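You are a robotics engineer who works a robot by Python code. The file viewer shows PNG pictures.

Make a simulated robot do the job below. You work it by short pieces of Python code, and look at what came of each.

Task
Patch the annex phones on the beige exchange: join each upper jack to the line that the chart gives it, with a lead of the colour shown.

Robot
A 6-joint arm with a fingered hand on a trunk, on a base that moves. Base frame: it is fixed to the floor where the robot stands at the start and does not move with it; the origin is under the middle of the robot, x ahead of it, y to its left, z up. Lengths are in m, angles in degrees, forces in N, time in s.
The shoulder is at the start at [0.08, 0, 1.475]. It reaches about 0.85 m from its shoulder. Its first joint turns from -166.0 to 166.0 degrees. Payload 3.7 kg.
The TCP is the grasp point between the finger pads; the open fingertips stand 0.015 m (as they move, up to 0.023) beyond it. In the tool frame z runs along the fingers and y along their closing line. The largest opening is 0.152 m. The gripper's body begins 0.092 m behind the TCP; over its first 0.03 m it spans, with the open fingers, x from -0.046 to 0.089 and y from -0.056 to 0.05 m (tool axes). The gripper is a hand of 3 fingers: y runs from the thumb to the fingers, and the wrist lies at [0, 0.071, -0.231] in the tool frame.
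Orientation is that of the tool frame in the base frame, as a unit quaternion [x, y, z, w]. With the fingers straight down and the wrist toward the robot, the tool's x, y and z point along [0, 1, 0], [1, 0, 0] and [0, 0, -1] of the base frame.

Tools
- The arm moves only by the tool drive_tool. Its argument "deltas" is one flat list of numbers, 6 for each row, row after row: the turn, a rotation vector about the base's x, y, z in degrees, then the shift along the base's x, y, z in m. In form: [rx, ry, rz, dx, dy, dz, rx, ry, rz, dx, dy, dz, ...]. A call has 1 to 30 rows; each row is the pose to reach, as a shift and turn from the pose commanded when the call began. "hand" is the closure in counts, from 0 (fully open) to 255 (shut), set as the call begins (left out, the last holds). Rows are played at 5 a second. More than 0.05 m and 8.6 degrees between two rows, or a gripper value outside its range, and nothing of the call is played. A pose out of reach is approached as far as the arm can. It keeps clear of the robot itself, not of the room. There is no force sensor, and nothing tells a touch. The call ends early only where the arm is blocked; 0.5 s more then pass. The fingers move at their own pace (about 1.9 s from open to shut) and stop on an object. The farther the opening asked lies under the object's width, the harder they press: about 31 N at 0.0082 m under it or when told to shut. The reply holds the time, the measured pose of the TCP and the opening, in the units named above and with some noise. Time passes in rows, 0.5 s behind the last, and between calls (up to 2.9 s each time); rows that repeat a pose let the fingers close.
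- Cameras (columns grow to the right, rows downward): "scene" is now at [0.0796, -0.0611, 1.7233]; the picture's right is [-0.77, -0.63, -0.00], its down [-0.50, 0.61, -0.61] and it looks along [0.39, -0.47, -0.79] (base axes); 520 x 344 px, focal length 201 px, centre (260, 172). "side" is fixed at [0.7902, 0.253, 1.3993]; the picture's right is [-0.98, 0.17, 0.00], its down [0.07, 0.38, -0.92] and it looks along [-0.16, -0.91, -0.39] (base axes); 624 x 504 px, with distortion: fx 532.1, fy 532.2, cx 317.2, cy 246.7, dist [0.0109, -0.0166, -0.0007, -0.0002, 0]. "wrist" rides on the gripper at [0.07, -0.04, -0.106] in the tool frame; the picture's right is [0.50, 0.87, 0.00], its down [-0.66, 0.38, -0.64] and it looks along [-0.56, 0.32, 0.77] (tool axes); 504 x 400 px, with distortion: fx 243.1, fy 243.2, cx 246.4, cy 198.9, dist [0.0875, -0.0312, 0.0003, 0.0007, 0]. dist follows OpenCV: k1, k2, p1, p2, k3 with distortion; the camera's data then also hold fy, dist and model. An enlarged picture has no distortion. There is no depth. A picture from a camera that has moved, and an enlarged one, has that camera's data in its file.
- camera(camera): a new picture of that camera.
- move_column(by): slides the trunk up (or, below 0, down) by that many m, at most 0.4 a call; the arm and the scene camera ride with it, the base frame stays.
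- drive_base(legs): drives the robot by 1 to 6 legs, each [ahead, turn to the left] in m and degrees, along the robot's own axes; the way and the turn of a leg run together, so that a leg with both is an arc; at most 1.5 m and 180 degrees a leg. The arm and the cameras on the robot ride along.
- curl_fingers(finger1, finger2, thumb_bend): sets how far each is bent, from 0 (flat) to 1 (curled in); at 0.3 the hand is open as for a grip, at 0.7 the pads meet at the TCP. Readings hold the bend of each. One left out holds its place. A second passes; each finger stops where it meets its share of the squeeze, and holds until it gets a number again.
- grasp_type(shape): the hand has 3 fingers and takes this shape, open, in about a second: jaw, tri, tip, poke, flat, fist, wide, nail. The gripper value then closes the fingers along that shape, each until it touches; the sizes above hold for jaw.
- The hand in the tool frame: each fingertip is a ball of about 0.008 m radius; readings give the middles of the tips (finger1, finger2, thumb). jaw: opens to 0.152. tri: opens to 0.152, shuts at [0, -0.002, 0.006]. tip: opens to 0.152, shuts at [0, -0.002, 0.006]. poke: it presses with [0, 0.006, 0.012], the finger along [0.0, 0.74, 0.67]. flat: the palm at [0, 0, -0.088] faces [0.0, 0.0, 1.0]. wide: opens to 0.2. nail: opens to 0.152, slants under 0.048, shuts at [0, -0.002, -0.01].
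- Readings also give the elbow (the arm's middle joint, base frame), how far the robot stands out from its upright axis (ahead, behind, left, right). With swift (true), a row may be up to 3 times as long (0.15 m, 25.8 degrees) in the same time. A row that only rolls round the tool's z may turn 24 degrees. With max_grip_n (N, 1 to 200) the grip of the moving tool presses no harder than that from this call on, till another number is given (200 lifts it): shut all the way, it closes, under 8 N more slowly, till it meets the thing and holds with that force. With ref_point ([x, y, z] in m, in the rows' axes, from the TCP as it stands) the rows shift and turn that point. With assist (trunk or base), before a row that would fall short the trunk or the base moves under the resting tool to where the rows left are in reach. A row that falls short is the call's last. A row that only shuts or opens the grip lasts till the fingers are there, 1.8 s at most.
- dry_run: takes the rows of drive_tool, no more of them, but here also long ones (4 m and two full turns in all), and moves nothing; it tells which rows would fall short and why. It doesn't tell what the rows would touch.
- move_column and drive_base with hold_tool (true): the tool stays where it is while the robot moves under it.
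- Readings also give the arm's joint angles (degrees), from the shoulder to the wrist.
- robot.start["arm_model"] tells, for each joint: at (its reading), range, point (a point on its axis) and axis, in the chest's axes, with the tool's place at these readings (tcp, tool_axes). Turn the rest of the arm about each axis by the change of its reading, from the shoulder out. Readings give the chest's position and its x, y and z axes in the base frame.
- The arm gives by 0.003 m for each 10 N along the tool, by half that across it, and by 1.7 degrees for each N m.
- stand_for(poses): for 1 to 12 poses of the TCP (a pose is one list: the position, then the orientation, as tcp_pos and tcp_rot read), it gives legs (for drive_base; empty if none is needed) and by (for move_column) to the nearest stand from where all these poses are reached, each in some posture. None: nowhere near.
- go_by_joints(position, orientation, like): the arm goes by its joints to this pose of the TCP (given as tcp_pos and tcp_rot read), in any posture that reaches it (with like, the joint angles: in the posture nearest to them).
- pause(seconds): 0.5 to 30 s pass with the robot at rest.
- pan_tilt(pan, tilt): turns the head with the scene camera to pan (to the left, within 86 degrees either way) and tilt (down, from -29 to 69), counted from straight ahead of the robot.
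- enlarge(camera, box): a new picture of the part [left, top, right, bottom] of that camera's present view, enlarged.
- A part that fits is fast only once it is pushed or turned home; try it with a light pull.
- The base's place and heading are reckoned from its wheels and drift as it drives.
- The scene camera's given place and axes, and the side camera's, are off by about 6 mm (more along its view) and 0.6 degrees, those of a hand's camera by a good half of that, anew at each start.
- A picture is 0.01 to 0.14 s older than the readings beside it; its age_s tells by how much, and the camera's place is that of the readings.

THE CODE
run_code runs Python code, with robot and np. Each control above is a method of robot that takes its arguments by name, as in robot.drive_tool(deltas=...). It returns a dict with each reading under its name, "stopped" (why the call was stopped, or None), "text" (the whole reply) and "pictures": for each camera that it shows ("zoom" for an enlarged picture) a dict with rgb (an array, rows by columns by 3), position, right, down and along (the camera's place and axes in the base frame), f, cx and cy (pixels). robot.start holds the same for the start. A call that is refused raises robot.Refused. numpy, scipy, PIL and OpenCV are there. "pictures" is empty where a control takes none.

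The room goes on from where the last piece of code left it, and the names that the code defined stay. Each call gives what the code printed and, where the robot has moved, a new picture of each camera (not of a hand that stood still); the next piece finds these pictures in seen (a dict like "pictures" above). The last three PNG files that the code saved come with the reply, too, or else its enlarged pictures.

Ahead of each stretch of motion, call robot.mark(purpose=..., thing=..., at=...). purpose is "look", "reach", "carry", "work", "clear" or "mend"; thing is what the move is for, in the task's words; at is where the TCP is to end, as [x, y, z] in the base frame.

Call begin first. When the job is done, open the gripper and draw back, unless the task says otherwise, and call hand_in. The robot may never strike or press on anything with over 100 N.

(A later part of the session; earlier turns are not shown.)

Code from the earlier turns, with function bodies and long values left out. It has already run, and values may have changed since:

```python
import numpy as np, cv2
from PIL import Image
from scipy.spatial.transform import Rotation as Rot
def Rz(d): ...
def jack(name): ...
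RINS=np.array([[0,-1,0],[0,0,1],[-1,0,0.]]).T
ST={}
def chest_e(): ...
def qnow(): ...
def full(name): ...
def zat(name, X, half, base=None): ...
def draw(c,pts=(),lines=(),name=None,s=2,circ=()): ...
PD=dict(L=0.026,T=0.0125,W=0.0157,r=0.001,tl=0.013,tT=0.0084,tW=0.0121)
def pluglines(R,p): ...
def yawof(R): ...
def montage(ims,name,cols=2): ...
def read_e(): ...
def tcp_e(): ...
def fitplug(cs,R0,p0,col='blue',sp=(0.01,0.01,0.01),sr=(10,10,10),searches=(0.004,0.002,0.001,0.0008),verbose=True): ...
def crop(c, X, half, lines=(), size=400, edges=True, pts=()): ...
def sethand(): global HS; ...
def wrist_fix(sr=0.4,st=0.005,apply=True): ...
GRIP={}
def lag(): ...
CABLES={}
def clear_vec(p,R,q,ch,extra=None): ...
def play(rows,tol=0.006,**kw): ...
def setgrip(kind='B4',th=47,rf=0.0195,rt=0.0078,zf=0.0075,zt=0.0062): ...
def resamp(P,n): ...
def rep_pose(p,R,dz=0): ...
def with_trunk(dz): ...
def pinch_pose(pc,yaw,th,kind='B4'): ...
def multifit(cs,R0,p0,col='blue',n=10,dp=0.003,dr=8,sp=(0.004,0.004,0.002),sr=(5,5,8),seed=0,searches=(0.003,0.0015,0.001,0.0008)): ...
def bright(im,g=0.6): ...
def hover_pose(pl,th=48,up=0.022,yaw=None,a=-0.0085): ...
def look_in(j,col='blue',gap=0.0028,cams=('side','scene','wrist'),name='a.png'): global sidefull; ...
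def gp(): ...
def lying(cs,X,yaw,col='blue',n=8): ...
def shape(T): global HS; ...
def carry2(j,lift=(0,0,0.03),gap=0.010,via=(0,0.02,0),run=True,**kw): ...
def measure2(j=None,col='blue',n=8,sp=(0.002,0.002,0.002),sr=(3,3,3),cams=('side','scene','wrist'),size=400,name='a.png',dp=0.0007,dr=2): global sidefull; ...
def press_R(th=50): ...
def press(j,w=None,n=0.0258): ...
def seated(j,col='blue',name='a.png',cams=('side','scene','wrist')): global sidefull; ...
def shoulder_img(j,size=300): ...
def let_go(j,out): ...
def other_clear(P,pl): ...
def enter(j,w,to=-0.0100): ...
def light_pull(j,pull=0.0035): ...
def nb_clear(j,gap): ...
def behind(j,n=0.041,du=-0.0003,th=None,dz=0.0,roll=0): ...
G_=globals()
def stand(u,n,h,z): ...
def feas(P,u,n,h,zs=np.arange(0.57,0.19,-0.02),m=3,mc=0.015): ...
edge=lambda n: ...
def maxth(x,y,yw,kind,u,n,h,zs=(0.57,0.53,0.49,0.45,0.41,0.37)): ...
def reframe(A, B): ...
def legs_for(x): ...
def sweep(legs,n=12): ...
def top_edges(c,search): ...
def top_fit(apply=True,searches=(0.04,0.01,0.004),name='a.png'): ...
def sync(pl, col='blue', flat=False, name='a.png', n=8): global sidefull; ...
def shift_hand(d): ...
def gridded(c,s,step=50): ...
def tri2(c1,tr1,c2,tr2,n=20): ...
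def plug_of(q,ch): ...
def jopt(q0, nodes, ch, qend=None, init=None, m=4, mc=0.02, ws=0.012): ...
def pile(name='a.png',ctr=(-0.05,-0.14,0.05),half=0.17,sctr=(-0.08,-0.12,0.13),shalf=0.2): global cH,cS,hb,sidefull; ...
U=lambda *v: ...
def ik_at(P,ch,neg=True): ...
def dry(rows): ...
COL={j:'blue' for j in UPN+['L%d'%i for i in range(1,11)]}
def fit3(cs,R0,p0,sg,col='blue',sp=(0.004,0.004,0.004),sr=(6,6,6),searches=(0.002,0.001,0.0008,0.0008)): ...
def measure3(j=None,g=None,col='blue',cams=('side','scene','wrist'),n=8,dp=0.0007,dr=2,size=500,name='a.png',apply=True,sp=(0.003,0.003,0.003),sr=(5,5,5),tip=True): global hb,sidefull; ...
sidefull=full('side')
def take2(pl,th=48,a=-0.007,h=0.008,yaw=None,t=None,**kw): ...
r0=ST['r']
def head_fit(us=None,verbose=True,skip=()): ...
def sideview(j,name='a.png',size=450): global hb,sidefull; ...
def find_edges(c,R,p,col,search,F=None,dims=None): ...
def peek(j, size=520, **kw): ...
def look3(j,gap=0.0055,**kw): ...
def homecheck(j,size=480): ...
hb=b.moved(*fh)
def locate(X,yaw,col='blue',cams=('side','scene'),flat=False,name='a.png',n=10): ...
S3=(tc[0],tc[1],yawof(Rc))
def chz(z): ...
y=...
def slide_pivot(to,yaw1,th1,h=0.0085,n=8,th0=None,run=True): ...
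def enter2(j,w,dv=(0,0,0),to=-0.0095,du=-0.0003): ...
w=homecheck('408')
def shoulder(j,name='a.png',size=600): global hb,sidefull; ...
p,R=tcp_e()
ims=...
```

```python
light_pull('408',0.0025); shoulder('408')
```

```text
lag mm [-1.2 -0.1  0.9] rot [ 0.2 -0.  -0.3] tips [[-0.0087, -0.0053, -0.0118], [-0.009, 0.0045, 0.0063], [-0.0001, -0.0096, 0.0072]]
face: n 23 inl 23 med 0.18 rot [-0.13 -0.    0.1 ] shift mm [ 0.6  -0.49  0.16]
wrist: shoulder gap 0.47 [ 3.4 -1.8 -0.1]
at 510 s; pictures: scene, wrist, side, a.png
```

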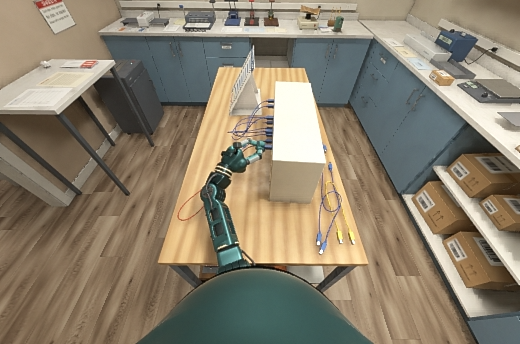

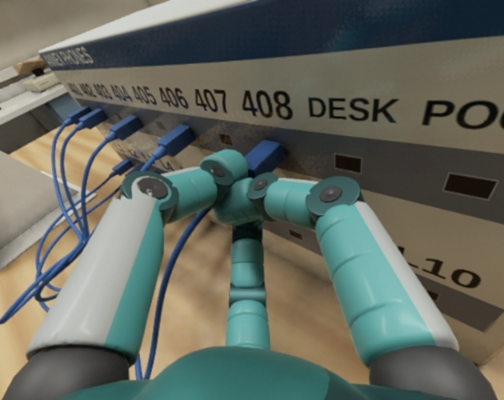

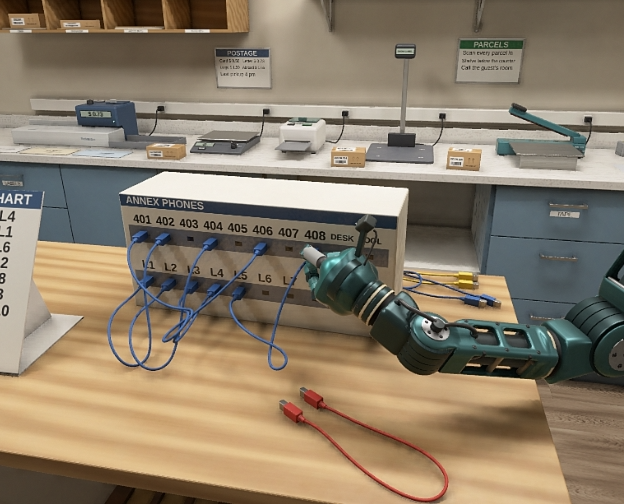

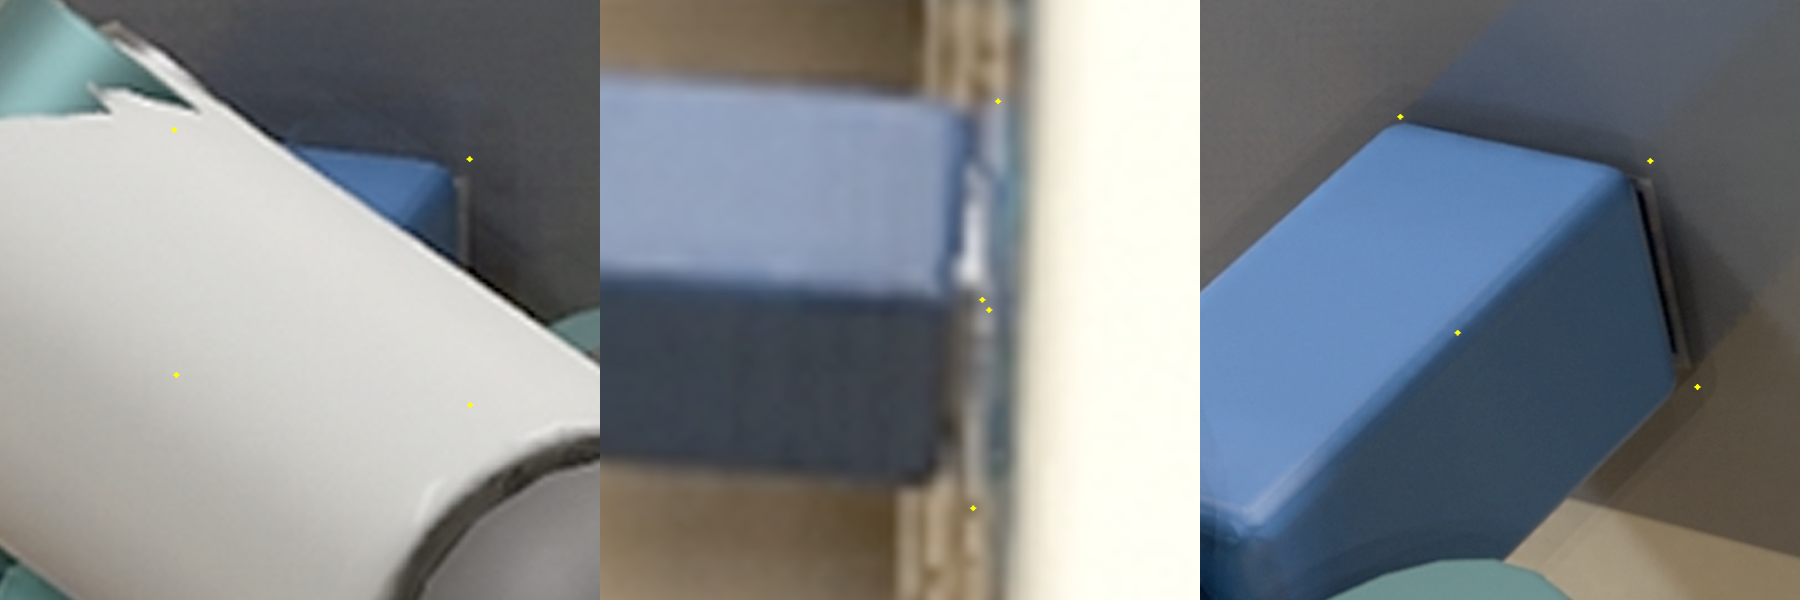

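```python
p,R=tcp_e(); play([(p+[-0.001,0.0018,-0.0005],R)],tol=0.012); lag(); shoulder('408')
```

```text
lag mm [ 1.  -1.7  2.2] rot [ 0.2 -0.  -0.3] tips [[-0.0087, -0.0053, -0.0118], [-0.009, 0.0045, 0.0063], [-0.0001, -0.0096, 0.0072]]
face: n 22 inl 22 med 0.19 rot [-0.12 -0.05  0.1 ] shift mm [-0.93 -0.24 -1.09]
wrist: shoulder gap 0.64 [ 3.7 -1.5  0.1]
at 511 s; pictures: scene, wrist, side, a.png
```

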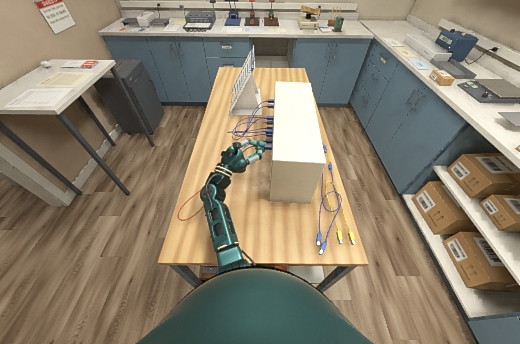

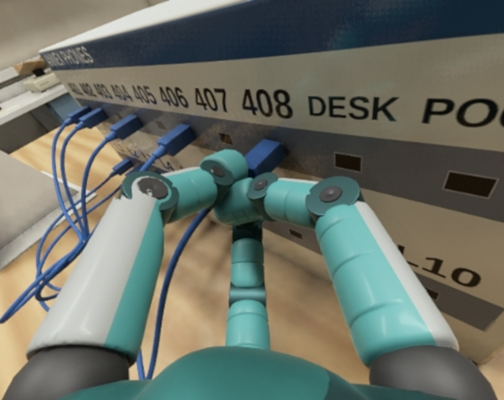

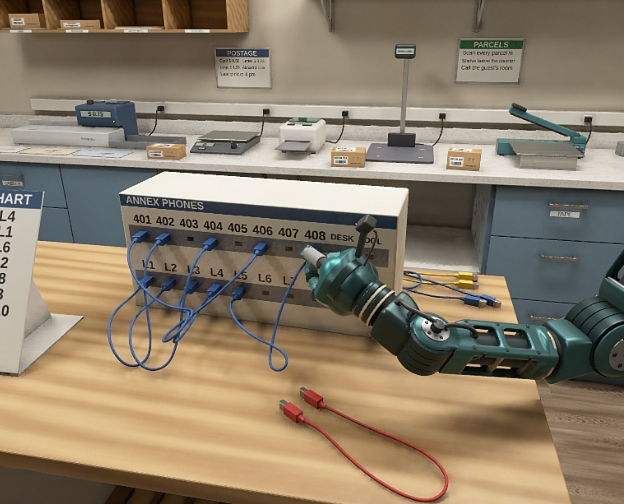

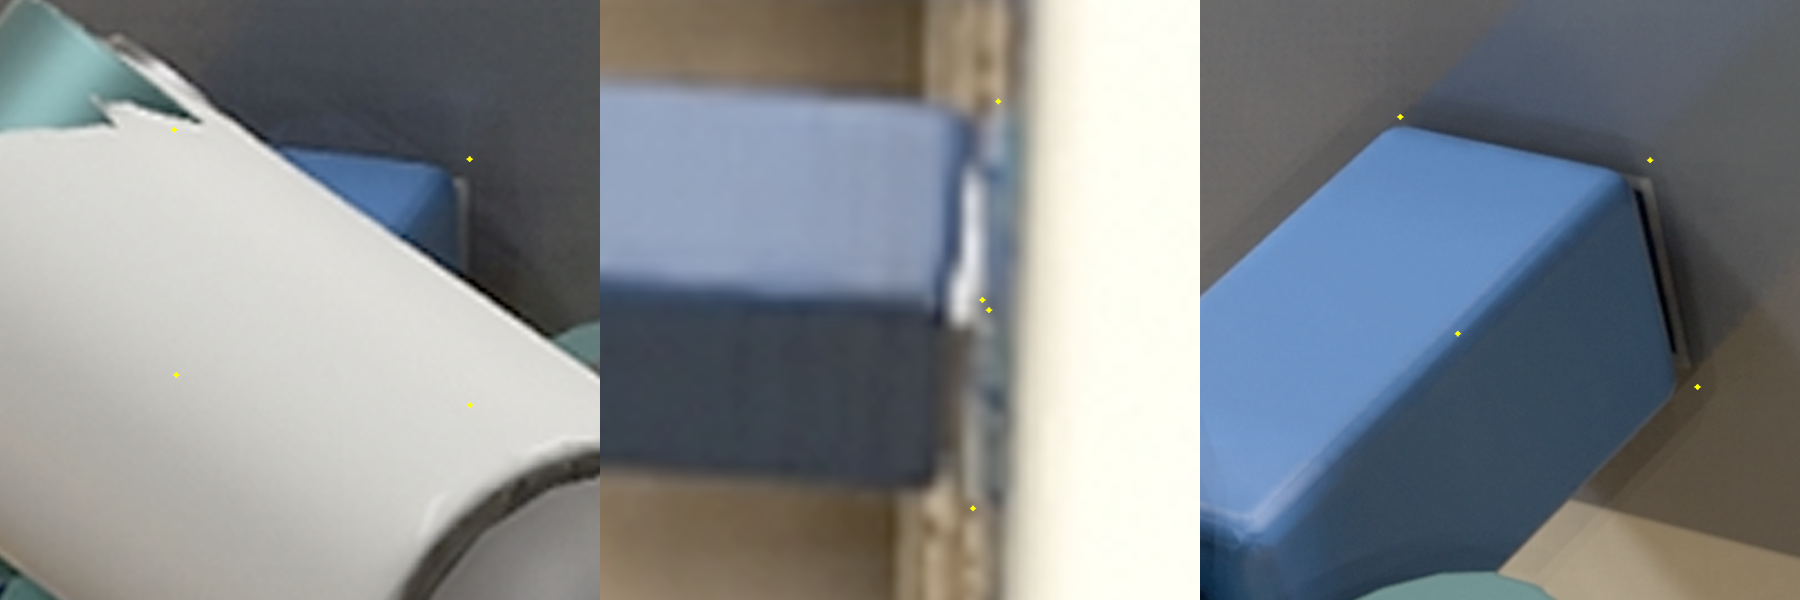

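```python
p,R=tcp_e()
play([(p+[-0.0008,-0.004,-0.0008],R),(p+[-0.0015,-0.008,-0.0008],R),(p+[-0.0018,-0.0105,-0.0008],R),(p+[-0.0012,-0.007,-0.0008],R),(p+[-0.001,-0.004,-0.0008],R)],tol=0.014); lag()
let_go('408',((-0.007,0.004,0.001),(-0.018,0.012,0.004),(-0.035,0.024,0.016),(-0.055,0.035,0.04)))
shoulder('408')
pile('b.png',ctr=(0.2,0.12,0.05),half=0.14,sctr=(0.2,0.1,0.07),shalf=0.14)
```

```text
lag mm [-0.7  2.2  1. ] rot [ 0.2 -0.   0.1] tips [[-0.0087, -0.0053, -0.0118], [-0.009, 0.0045, 0.0063], [-0.0001, -0.0096, 0.0072]]
face: n 23 inl 23 med 0.23 rot [ 0.03 -0.05  0.21] shift mm [-0.25 -0.6  -0.56]
wrist: shoulder gap 0.62 [ 2.2 -1.5  3.1]
at 514 s; pictures: scene, wrist, side, a.png, b.png
```

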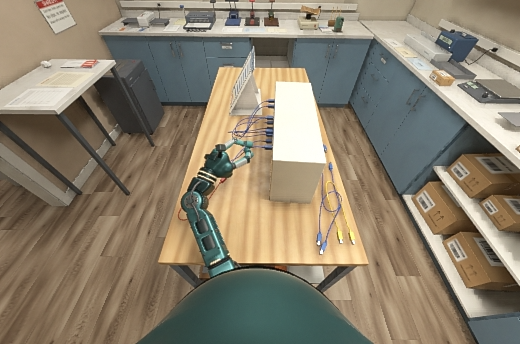

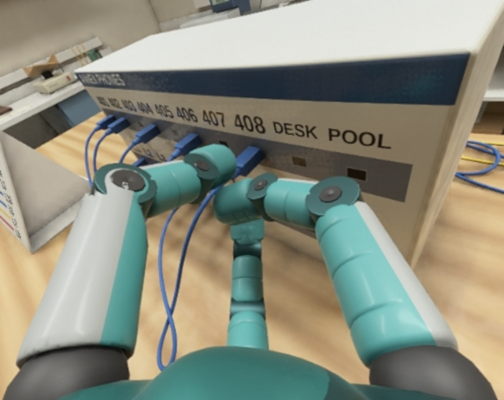

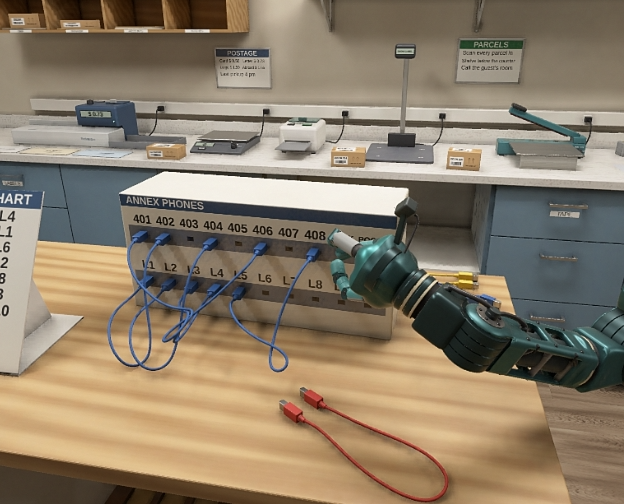

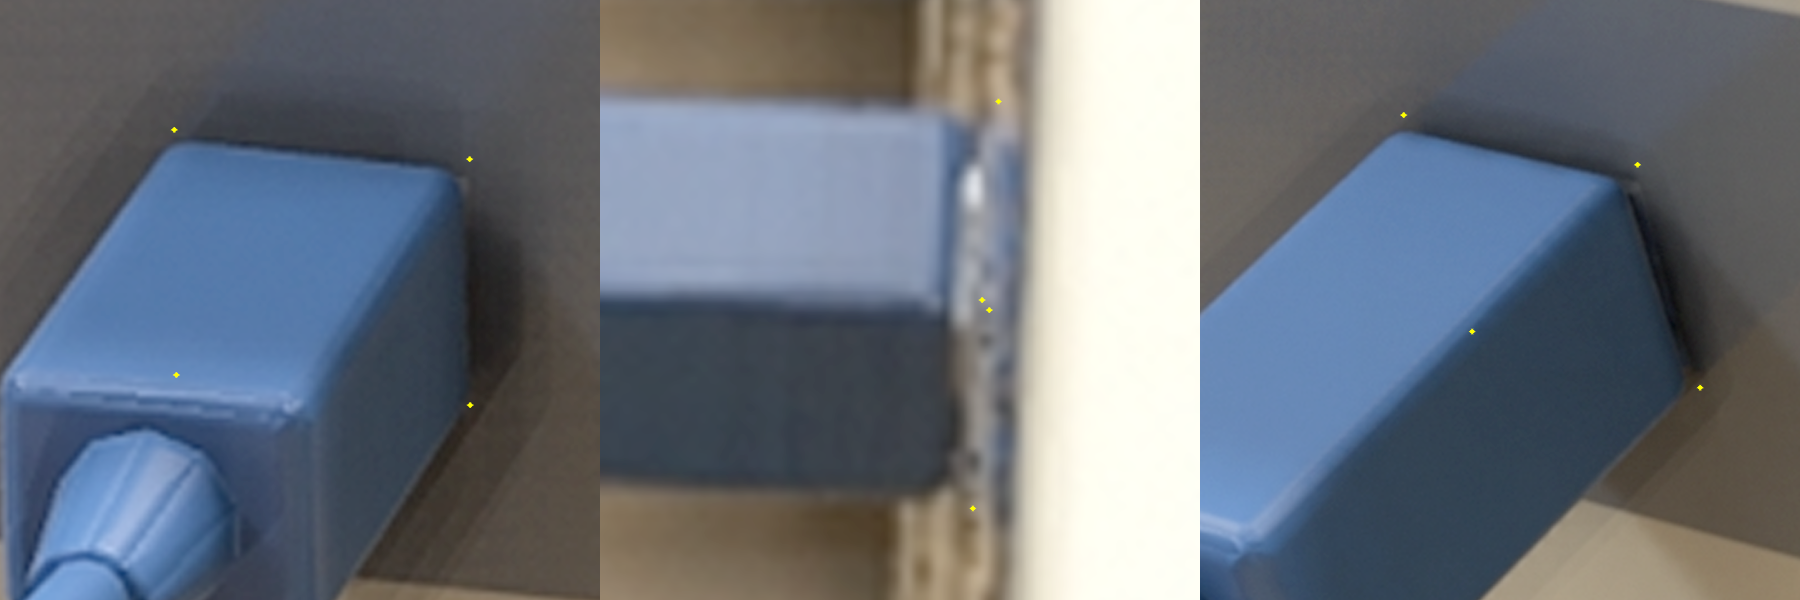

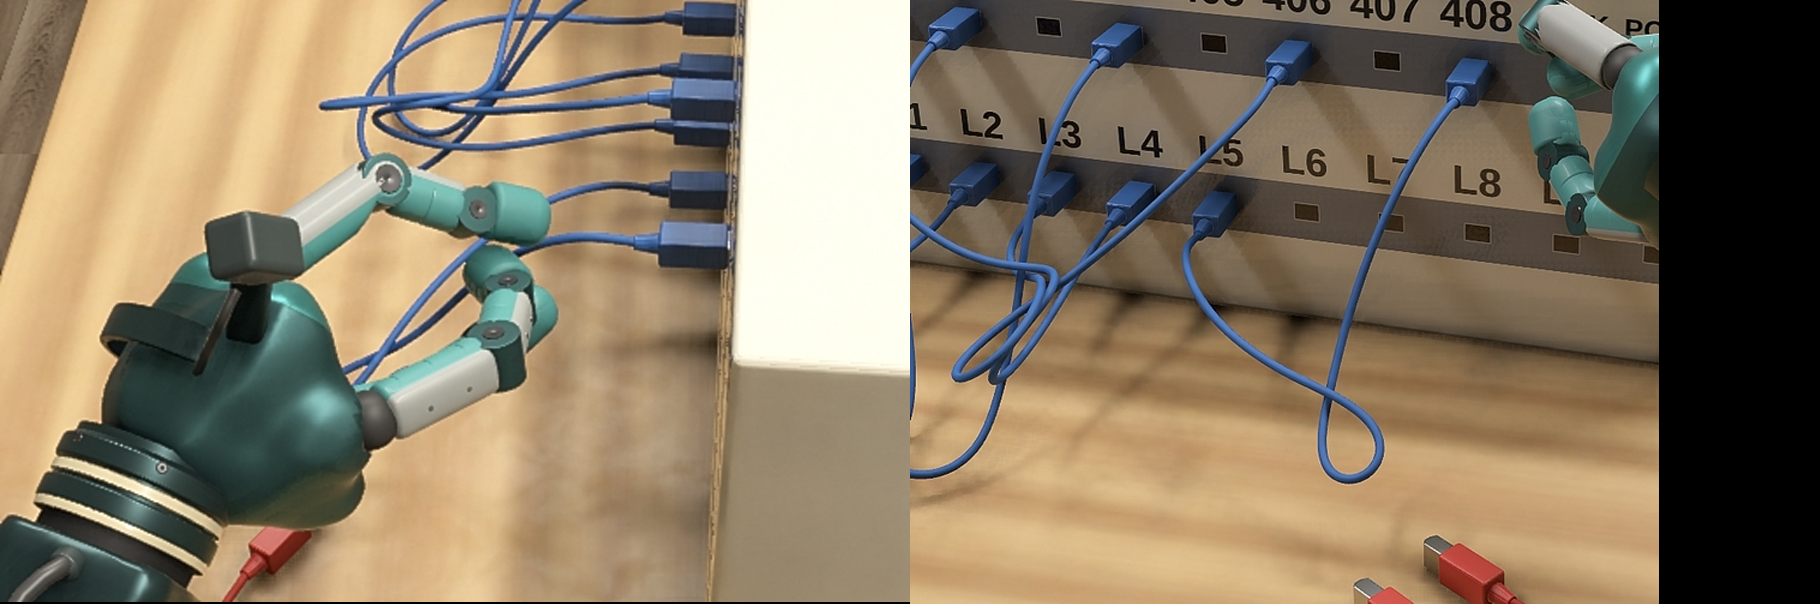

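```python
hb=full('scene'); c1=zat('scene',[0.0,-0.24,0.0],0.075,hb); c2=zat('scene',[-0.11,-0.22,0.0],0.075,hb); c3=zat('scene',[0.2,-0.24,0.0],0.12,hb)
montage([gridded(c,1.9) for c in (c1,c2)],'a.png'); Image.fromarray(gridded(c3,2)).save('b.png')
```

```text
at 514 s; pictures: a.png, b.png
```

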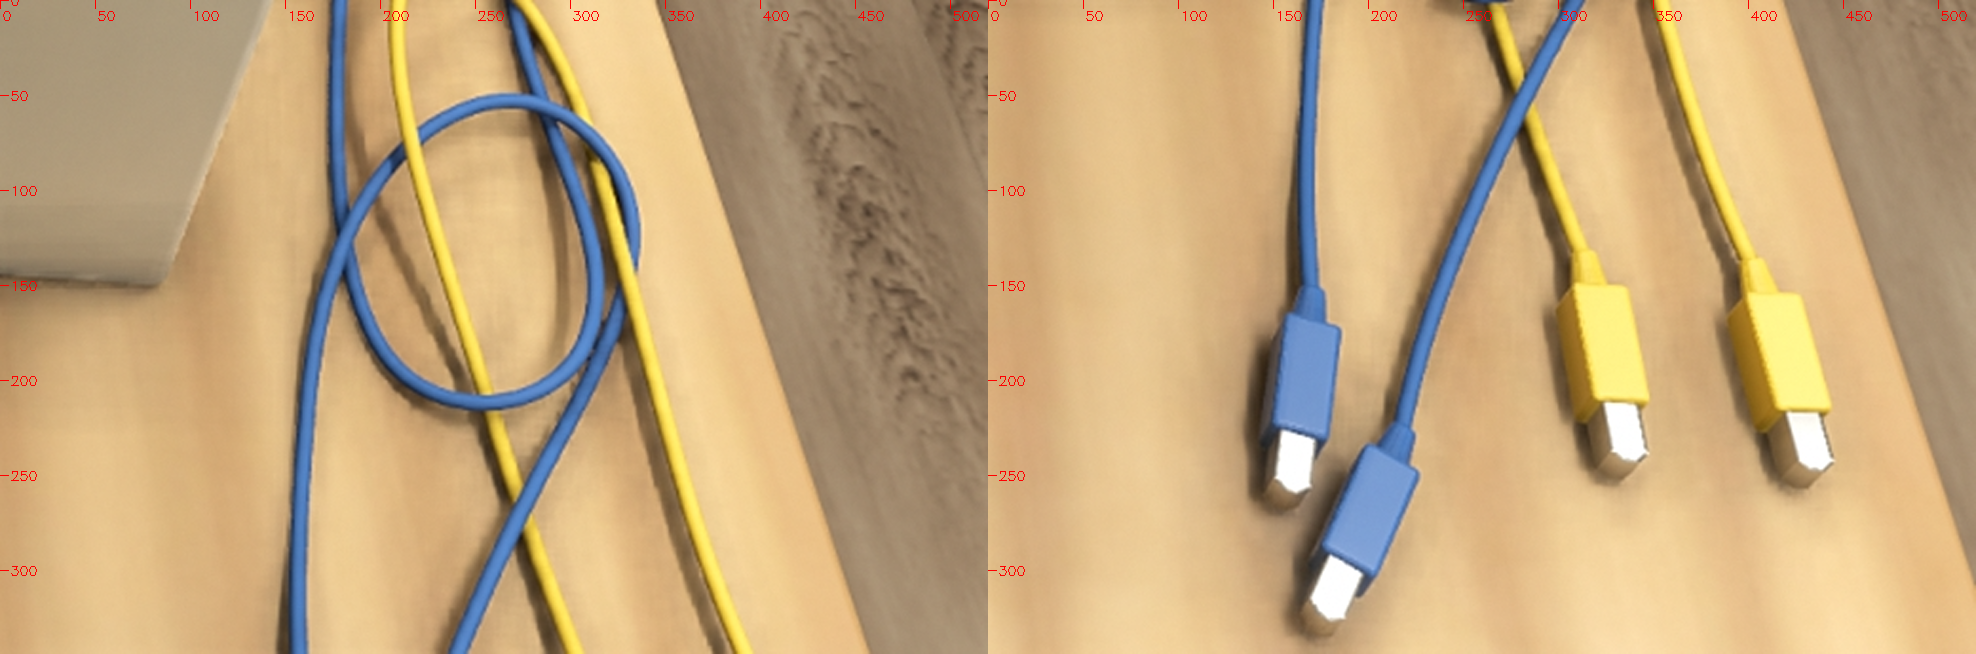

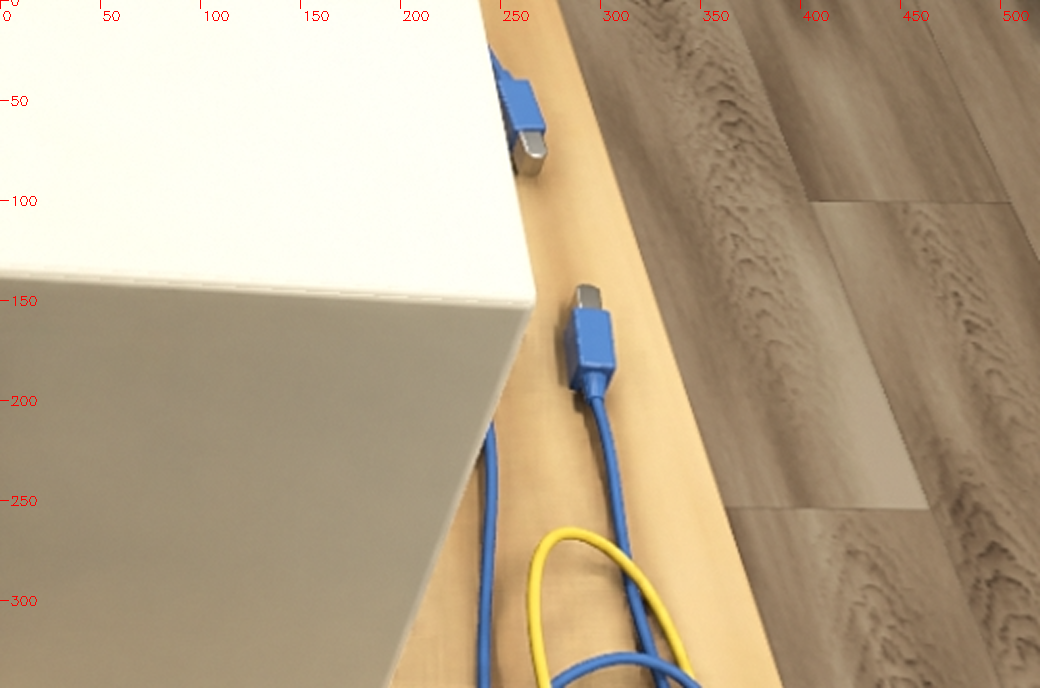

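```python
sidefull=full('side')
XF2=c2.on(165,197,0.007); XF1=c2.on(197,268,0.007); XY2=c2.on(322,182,0.007); XY1=c2.on(415,186,0.007); print(XF2,XF1,XY2,XY1)
pF2=locate(XF2,172,cams=('scene',),name=None); pF1=locate(XF1,150,cams=('scene',),name=None)
pY2=locate(XY2,180,'yellow',cams=('scene',),name=None); pY1=locate(XY1,180,'yellow',cams=('scene',),name=None)
montage([draw(c2,lines=sum([pluglines(*p_)[:12] for p_ in (pF1,pF2,pY1,pY2)],[]),s=1.6)],'a.png')
TO4o=np.array([[0.0245,0.0142,0.006],[-0.0157,0.0092,0.007],[0,-0.0087,0.0062]]); shape(TO4o)
for nm,pl_,oth in (('F2',pF2,pF1),('F1',pF1,pF2)):
    for th in (48,35,20,5):
      for dy in (0,-12):
        X=pl_[1]-pl_[0][:,0]*0.008; P=pinch_pose([X[0],X[1],0.009],yawof(pl_[0])+dy,th,'B4')
        print(nm,th,dy,feas(P,*S3,m=2,mc=0.01),(clear_vec(*P,None,None)*1e3).round()[:2],other_clear(P,oth),np.round(ik_at(P,chz(0.55))) if ik_at(P,chz(0.55)) is not None else None)
sethand()
```

```text
[-0.1285 -0.1739  0.007 ] [-0.1582 -0.1835  0.007 ] [-0.1167 -0.2425  0.007 ] [-0.1156 -0.2823  0.007 ]
score 62.2 med 0.55 [-0.1268 -0.1753  0.0072] yaw 167.0 tilt [10.   4.1 -0.4] off [[0.0, 0.0, -0.4]]
score 59.7 med 0.6 [-0.1565 -0.1861  0.0072] yaw 150.8 tilt [  2.3 -10.2   0.2] off [[-0.1, 0.1, -0.3]]
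score 54.9 med 0.52 [-0.1186 -0.2425  0.0071] yaw -179.5 tilt [ 3.6  4.3 -0.1] off [[0.2, -0.1, 0.2]]
score 56.4 med 0.47 [-0.1182 -0.2815  0.0072] yaw -178.0 tilt [ 3.5  2.7 -0.1] off [[0.1, -0.0, -0.8]]
F2 48 0   .   [ 0. -4.] (np.float64(14.2), 11, np.float64(-3.1), 10) None
F2 48 -12 47-51 [ 0. 16.] (np.float64(10.1), 11, np.float64(-4.2), 10) None
F2 35 0   .   [ 1. 10.] (np.float64(14.2), 11, np.float64(-2.3), 11) [  35.   32.   56.   22. -101.  125.]
F2 35 -12 49-57 [ 1. 19.] (np.float64(10.1), 11, np.float64(-3.8), 11) [ 37.  31.  57.  24. -97. 134.]
F2 20 0 49-57 [ 1. 36.] (np.float64(13.9), 11, np.float64(-1.9), 11) [  37.   20.   80.   27. -100.  122.]
F2 20 -12 45-57 [ 1. 36.] (np.float64(9.8), 11, np.float64(-3.3), 11) [ 39.  19.  82.  26. -95. 132.]
F2 5 0 45-57 [ 1. 43.] (np.float64(13.6), 11, np.float64(-1.5), 11) [ 41.  10.  95.  33. -93. 115.]
F2 5 -12 41-57 [ 1. 59.] (np.float64(9.4), 11, np.float64(-2.8), 11) [ 40.   8.  97.  29. -87. 126.]
F1 48 0 49-55 [ 0. 50.] (np.float64(-14.3), 36, np.float64(-5.3), 35) [ 41.  44.  26.  22. -92. 133.]
F1 48 -12 47-55 [ 0. 71.] (np.float64(-9.5), 36, np.float64(-3.7), 36) [ 44.  42.  32.  25. -91. 141.]
F1 35 0 49-57 [ 1. 56.] (np.float64(-10.4), 38, np.float64(-0.7), 36) [  42.   27.   65.   24. -100.  135.]
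F1 35 -12 47-57 [ 1. 71.] (np.float64(-9.2), 36, np.float64(-1.1), 36) [ 44.  26.  67.  25. -97. 144.]
F1 20 0 47-57 [ 1. 71.] (np.float64(-9.4), 38, np.float64(4.0), 36) [ 43.  16.  87.  26. -97. 132.]
F1 20 -12 45-57 [ 1. 77.] (np.float64(-7.3), 38, np.float64(2.8), 36) [ 44.  15.  88.  25. -93. 142.]
F1 5 0 43-57 [ 1. 92.] (np.float64(-7.3), 38, np.float64(8.9), 36) [ 45.   5. 101.  29. -88. 126.]
F1 5 -12 41-57 [ 1. 91.] (np.float64(-7.4), 38, np.float64(6.9), 36) [ 44.   4. 103.  25. -82. 138.]
at 514 s; pictures: a.png
```

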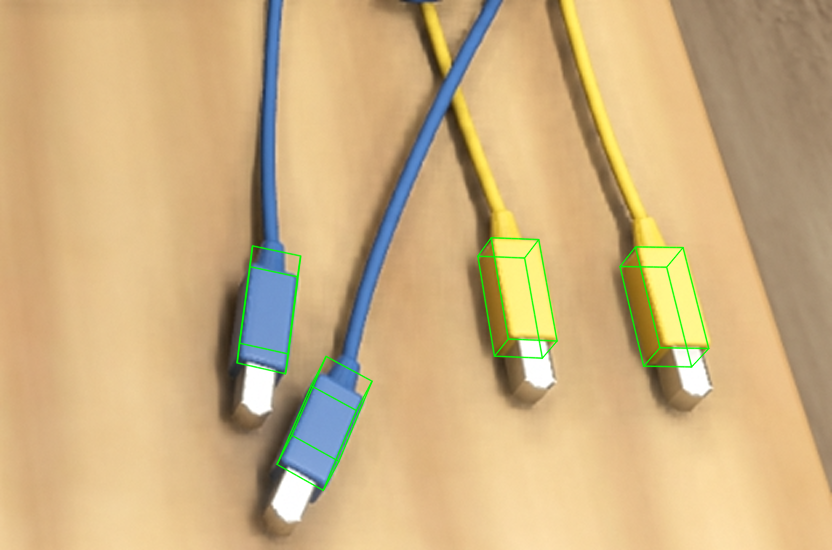

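```python
def lie(cs,X,yaw,col='blue'):
    w=multifit(cs,Rz(yaw),np.array([X[0],X[1],PD['W']/2]),col,n=8,dp=0.002,dr=5,sp=(0.01,0.01,1e-5),sr=(0.01,0.01,15),searches=(0.005,0.003,0.0015,0.001,0.0008)); print(w[1],round(yawof(w[0]),1)); return w
for nm,X,yw,col in (('F2',XF2,168,'blue'),('F1',XF1,150,'blue'),('Y2',XY2,180,'yellow'),('Y1',XY1,180,'yellow')):
    a=lie([zat('scene',X,0.03,hb)],X,yw,col); b_=lie([zat('side',X,0.03,sidefull)],X,yw,col); G_['p'+nm]=(a[0],(a[1]+b_[1])/2)
CABLES['E']=resamp([[0.271,0.04,0.0625],[0.26,0.08,0.058],[0.2,0.125,0.058],[0.15,0.16,0.06],[0.115,0.19,0.065],[0.12,0.225,0.06],[0.145,0.2,0.055],[0.15,0.15,0.085],[0.14,0.1,0.13],[0.133,0.04,0.152]],36)
shape(TO4o); setgrip('B4',46); y=yawof(pF2[0])
r0=ST['r']
for z in (0.47,0.49,0.51):
    ST['r']=with_trunk(z-chest_e()[1][2])
    for dy in (-6,-10):
        X=pF2[1]-pF2[0][:,0]*0.008; P=pinch_pose([X[0],X[1],0.009],y+dy,46,'B4'); print(z,dy,rep_pose(*P),rep_pose(*hover_pose(pF2,46,yaw=y+dy)))
    ST['r']=r0
sethand()
```

```text
score 41.2 plug: n [64] inl 53 med 1.06 rot [0.  0.  1.3] shift mm [ 0.34  3.46 -0.  ]
[-0.127  -0.1764  0.0072] 165.8
Traceback (most recent call last):
  File "code279", line 5, in <module>
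    a=lie([zat('scene',X,0.03,hb)],X,yw,col); b_=lie([zat('side',X,0.03,sidefull)],X,yw,col); G_['p'+nm]=(a[0],(a[1]+b_[1])/2)
                                                 ~~~^^^^^^^^^^^^^^^^^^^^^^^^^^^^^^^^^^^^^^^^
  File "code279", line 3, in lie
    w=multifit(cs,Rz(yaw),np.array([X[0],X[1],PD['W']/2]),col,n=8,dp=0.002,dr=5,sp=(0.01,0.01,1e-5),sr=(0.01,0.01,15),searches=(0.005,0.003,0.0015,0.001,0.0008)); print(w[1],round(yawof(w[0]),1)); return w
  File "code110", line 13, in multifit
    ST['lastE']=best[2]; ST['score']=best[0]; print('score',round(best[0],1),best[3].strip()); return best[1]
                ~~~~^^^
TypeError: 'NoneType' object is not subscriptable
at 514 s; pictures: 2198_zoom.png, 2199_zoom.png
```

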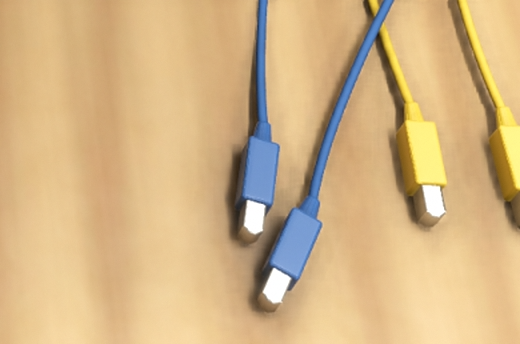

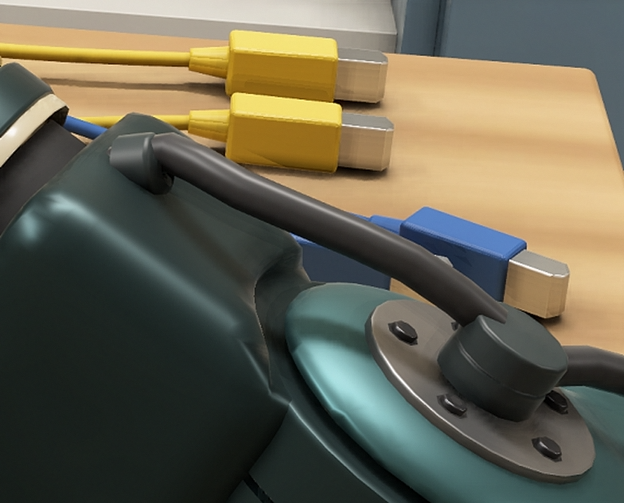

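```python
import inspect, glob
fs=[k for k,v in globals().items() if inspect.isfunction(v) and v.__module__ in ('__main__',None,globals().get('__name__'))]
import re
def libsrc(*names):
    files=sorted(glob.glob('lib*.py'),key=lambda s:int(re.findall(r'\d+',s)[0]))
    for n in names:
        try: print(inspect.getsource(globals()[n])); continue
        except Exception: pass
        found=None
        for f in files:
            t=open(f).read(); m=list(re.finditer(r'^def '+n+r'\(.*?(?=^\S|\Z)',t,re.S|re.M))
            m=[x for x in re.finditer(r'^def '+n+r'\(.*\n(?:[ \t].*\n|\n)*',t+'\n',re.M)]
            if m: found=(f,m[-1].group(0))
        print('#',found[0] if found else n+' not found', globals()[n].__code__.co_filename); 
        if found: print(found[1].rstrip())
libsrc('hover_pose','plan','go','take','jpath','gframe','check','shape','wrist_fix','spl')
```

```text
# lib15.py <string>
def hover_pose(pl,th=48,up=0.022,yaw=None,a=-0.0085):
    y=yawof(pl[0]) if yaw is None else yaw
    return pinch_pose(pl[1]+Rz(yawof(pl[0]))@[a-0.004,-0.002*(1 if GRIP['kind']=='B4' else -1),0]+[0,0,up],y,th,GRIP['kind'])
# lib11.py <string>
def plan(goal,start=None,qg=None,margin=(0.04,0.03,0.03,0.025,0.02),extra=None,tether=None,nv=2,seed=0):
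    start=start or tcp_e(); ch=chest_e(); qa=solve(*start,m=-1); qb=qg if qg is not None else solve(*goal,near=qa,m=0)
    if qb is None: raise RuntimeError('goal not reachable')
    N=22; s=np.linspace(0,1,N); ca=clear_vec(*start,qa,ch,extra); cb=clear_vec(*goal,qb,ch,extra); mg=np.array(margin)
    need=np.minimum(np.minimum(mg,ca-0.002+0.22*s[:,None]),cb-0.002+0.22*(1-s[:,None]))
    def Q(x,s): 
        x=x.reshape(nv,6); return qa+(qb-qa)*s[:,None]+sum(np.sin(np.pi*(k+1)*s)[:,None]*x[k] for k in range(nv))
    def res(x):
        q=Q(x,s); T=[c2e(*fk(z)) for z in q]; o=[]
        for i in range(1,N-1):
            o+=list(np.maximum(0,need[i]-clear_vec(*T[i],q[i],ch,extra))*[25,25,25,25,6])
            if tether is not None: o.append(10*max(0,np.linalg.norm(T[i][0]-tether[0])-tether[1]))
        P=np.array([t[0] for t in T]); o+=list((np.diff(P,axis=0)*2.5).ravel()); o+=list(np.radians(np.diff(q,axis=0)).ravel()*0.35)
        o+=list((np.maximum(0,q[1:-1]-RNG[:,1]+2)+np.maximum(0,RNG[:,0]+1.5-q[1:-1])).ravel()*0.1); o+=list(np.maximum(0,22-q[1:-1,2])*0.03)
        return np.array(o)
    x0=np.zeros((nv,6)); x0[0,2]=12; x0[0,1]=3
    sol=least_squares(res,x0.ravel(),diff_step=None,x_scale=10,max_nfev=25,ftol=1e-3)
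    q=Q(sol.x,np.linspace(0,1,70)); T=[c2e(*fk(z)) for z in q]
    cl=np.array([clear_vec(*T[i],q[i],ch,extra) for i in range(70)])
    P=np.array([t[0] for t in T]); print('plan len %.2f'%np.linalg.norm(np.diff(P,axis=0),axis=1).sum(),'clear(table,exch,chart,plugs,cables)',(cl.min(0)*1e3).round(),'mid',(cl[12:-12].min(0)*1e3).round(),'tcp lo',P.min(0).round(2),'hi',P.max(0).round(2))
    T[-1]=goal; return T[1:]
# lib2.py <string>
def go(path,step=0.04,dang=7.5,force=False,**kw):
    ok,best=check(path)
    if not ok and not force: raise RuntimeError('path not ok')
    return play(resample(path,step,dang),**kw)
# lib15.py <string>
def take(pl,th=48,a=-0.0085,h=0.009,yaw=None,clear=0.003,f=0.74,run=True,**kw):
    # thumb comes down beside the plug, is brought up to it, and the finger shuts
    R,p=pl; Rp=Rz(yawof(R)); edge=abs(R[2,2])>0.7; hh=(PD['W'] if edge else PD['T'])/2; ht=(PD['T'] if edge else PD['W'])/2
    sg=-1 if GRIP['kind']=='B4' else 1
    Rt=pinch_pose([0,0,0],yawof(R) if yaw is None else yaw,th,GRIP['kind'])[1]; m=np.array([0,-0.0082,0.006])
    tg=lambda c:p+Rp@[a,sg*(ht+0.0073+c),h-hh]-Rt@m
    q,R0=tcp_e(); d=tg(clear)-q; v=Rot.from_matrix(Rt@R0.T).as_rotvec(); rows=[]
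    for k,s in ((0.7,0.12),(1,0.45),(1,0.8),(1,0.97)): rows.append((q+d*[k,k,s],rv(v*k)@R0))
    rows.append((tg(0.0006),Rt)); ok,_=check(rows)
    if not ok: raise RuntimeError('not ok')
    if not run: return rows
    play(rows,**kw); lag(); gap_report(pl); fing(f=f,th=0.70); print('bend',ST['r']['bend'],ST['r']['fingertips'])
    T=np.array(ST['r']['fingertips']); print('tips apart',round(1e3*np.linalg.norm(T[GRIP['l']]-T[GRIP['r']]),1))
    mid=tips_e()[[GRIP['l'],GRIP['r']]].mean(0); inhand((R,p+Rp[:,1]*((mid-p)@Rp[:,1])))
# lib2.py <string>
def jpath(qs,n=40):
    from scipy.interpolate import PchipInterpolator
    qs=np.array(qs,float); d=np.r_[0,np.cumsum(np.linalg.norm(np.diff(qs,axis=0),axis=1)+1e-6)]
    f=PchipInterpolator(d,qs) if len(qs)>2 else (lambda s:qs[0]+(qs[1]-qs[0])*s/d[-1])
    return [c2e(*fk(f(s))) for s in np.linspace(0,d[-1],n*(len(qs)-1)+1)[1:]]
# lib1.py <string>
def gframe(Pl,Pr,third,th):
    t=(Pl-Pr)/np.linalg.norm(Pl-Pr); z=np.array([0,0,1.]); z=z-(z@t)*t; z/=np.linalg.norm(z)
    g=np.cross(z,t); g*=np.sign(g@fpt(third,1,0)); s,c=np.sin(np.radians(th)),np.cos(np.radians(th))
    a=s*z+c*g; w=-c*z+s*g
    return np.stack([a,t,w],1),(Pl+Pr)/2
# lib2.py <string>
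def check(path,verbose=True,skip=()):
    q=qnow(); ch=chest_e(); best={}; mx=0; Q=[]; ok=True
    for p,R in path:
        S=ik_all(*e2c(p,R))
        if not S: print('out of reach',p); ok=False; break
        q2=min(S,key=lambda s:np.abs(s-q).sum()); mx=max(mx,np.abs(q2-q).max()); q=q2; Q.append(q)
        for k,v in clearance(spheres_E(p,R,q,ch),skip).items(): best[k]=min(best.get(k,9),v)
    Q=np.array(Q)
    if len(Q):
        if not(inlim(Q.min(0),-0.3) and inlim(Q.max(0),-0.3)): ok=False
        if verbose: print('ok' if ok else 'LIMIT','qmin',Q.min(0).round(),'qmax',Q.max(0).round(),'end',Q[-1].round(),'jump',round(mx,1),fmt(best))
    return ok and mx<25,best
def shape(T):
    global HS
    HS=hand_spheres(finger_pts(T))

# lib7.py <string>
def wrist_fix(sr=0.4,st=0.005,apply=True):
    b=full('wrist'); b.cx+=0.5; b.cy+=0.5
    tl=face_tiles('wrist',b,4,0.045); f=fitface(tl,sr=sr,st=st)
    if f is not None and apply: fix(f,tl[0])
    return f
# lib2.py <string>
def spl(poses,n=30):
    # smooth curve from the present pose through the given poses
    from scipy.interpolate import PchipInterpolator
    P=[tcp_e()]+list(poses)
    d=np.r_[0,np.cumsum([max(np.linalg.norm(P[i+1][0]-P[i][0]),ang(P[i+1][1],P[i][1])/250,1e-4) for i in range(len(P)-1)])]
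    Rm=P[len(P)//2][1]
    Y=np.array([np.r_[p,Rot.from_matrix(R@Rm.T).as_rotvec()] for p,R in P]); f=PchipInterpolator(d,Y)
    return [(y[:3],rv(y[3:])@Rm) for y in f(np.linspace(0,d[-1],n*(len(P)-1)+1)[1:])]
at 514 s; pictures: none, as the robot has not moved
```

```python
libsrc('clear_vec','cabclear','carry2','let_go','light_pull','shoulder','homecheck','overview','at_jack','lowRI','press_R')
pile()
print(qnow().round(1), tcp_e()[0], chest_e()[1])
```

```text
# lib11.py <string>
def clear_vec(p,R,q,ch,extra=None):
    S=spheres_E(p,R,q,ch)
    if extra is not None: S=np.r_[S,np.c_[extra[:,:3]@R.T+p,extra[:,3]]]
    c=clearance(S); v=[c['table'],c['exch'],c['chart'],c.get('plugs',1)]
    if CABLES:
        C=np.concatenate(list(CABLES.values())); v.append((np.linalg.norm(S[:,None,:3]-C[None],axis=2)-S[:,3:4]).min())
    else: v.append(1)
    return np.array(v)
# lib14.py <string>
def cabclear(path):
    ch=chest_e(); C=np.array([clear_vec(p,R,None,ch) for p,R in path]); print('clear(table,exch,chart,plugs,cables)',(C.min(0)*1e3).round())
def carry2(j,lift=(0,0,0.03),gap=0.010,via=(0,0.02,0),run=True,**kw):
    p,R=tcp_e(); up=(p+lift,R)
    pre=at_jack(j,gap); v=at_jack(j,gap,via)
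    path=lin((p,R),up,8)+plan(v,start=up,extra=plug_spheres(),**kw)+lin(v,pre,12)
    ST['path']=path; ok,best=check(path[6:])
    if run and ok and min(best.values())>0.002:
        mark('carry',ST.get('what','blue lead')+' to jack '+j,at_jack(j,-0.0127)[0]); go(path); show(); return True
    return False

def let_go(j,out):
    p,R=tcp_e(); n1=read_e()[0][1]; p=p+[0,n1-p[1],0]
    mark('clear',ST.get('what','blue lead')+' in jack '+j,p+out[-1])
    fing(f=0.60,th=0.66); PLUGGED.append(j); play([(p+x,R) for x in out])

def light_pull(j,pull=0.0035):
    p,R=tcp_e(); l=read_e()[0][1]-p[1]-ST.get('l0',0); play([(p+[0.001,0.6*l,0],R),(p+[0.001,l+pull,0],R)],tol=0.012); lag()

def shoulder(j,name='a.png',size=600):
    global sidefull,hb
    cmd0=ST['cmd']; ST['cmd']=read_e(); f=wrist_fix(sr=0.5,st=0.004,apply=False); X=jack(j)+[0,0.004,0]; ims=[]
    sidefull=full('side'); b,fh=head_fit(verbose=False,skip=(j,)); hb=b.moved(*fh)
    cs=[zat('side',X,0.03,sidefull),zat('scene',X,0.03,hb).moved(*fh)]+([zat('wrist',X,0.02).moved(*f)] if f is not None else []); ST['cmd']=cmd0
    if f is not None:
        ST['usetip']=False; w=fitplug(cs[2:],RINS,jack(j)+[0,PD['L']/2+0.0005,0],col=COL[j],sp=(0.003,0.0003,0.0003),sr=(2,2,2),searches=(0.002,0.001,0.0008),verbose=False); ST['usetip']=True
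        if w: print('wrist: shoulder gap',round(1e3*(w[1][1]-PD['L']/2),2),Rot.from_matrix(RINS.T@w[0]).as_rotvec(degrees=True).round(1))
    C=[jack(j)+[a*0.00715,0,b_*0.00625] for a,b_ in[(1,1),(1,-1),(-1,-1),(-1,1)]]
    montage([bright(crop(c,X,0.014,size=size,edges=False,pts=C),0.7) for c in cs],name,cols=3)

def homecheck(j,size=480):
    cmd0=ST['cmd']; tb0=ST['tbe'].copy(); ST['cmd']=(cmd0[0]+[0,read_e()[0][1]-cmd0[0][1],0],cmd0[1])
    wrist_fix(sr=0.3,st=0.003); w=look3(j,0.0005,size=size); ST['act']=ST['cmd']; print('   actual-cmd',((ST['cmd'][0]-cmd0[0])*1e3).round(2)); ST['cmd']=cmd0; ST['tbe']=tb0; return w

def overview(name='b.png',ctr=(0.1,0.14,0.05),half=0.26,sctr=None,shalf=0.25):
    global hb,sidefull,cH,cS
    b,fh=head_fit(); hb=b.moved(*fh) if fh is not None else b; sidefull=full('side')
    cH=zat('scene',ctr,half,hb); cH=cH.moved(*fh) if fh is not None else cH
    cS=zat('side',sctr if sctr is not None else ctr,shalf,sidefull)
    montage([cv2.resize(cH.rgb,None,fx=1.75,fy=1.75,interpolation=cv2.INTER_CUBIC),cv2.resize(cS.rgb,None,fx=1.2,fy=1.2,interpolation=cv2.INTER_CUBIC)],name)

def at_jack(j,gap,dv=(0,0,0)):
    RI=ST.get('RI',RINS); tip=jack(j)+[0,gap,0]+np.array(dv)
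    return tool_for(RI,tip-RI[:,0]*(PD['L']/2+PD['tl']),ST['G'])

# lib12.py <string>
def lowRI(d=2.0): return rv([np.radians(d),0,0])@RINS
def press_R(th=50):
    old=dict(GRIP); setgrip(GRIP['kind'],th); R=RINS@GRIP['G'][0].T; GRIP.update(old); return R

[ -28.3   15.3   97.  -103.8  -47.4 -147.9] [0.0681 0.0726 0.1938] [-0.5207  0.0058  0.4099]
at 514 s; pictures: a.png
```

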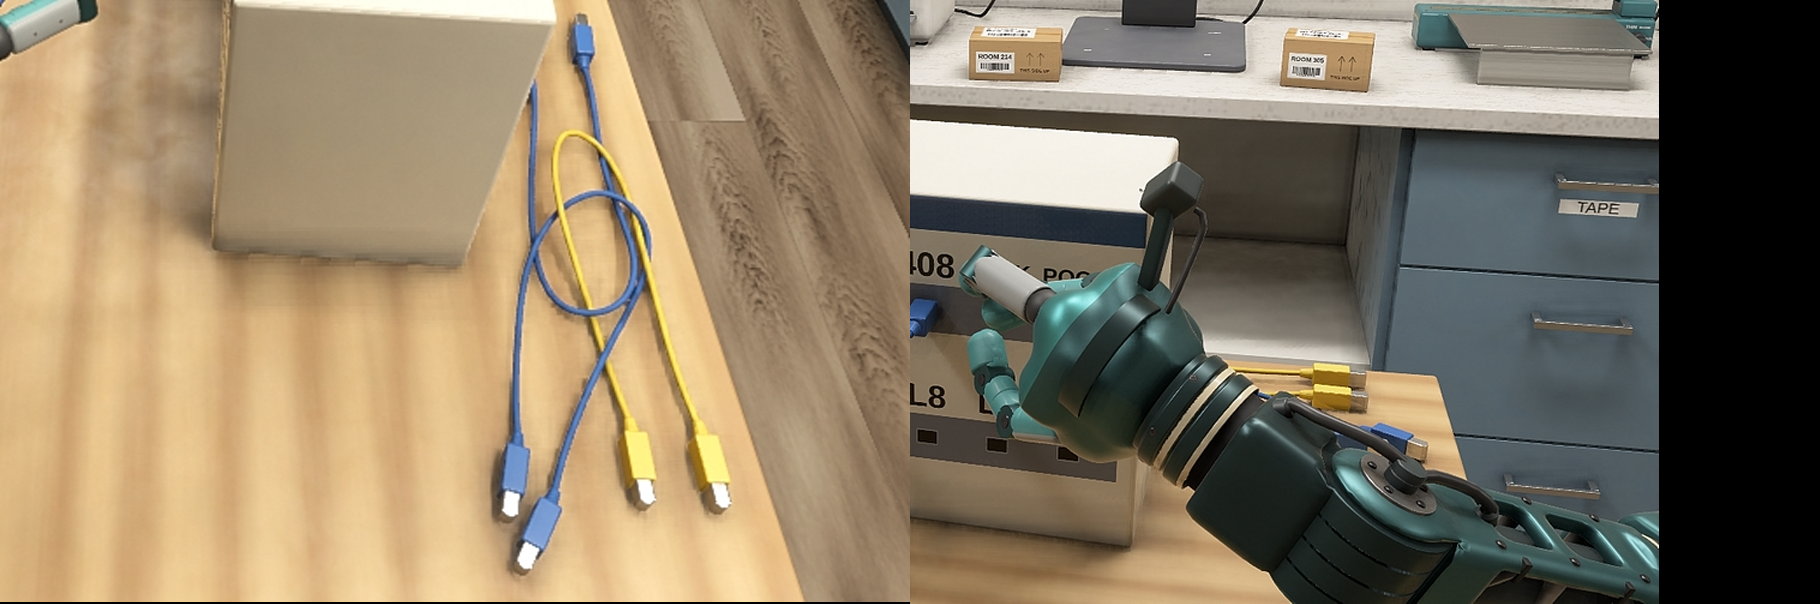

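```python
CABLES['E']=resamp([[0.271,0.04,0.0625],[0.26,0.08,0.058],[0.2,0.125,0.058],[0.15,0.16,0.06],[0.115,0.19,0.065],[0.12,0.225,0.06],[0.145,0.2,0.055],[0.15,0.15,0.085],[0.14,0.1,0.13],[0.133,0.04,0.152]],36)
print(list(CABLES), PD, GRIP['kind'], ST['r']['bend'])
b,fh=head_fit(); hb=b.moved(*fh)
cH=zat('scene',(-0.135,-0.18,0.007),0.05,hb).moved(*fh)
pF2=lie([cH],(-0.127,-0.176),166); pF1=lie([cH],(-0.157,-0.185),150)
im=crop(cH,(-0.135,-0.18,0.007),0.05,pluglines(*pF2)+pluglines(*pF1),size=600)
c2=zat('scene',(0.02,-0.235,0.003),0.07,hb).moved(*fh)
montage([im,crop(c2,(0.02,-0.235,0.003),0.07,size=900,edges=False)],'a.png')
print(np.round(TO4o,4))
```

```text
['D', 'C', 'E'] {'L': 0.0273, 'T': 0.0125, 'W': 0.0143, 'r': 0.001, 'tl': 0.0127, 'tT': 0.0082, 'tW': 0.0119} B3 [0.82, 0.6, 0.66]
head: top 74 0.53 plugs 231 0.58 rot [-0.21 -0.17  0.16] shift [-1.   2.  -4.8 -0.1]
score 39.9 plug: n [62] inl 48 med 0.92 rot [-0.   0.   0.6] shift mm [-1.44  0.05 -0.  ]
[-0.1279 -0.1745  0.0072] 166.0
score 45.0 plug: n [81] inl 64 med 1.51 rot [0.  0.  1.5] shift mm [-0.72 -0.84 -0.  ]
[-0.1571 -0.1845  0.0072] 150.7
[[ 0.0245  0.0142  0.006 ]
 [-0.0157  0.0092  0.007 ]
 [ 0.     -0.0087  0.0062]]
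at 514 s; pictures: a.png
```

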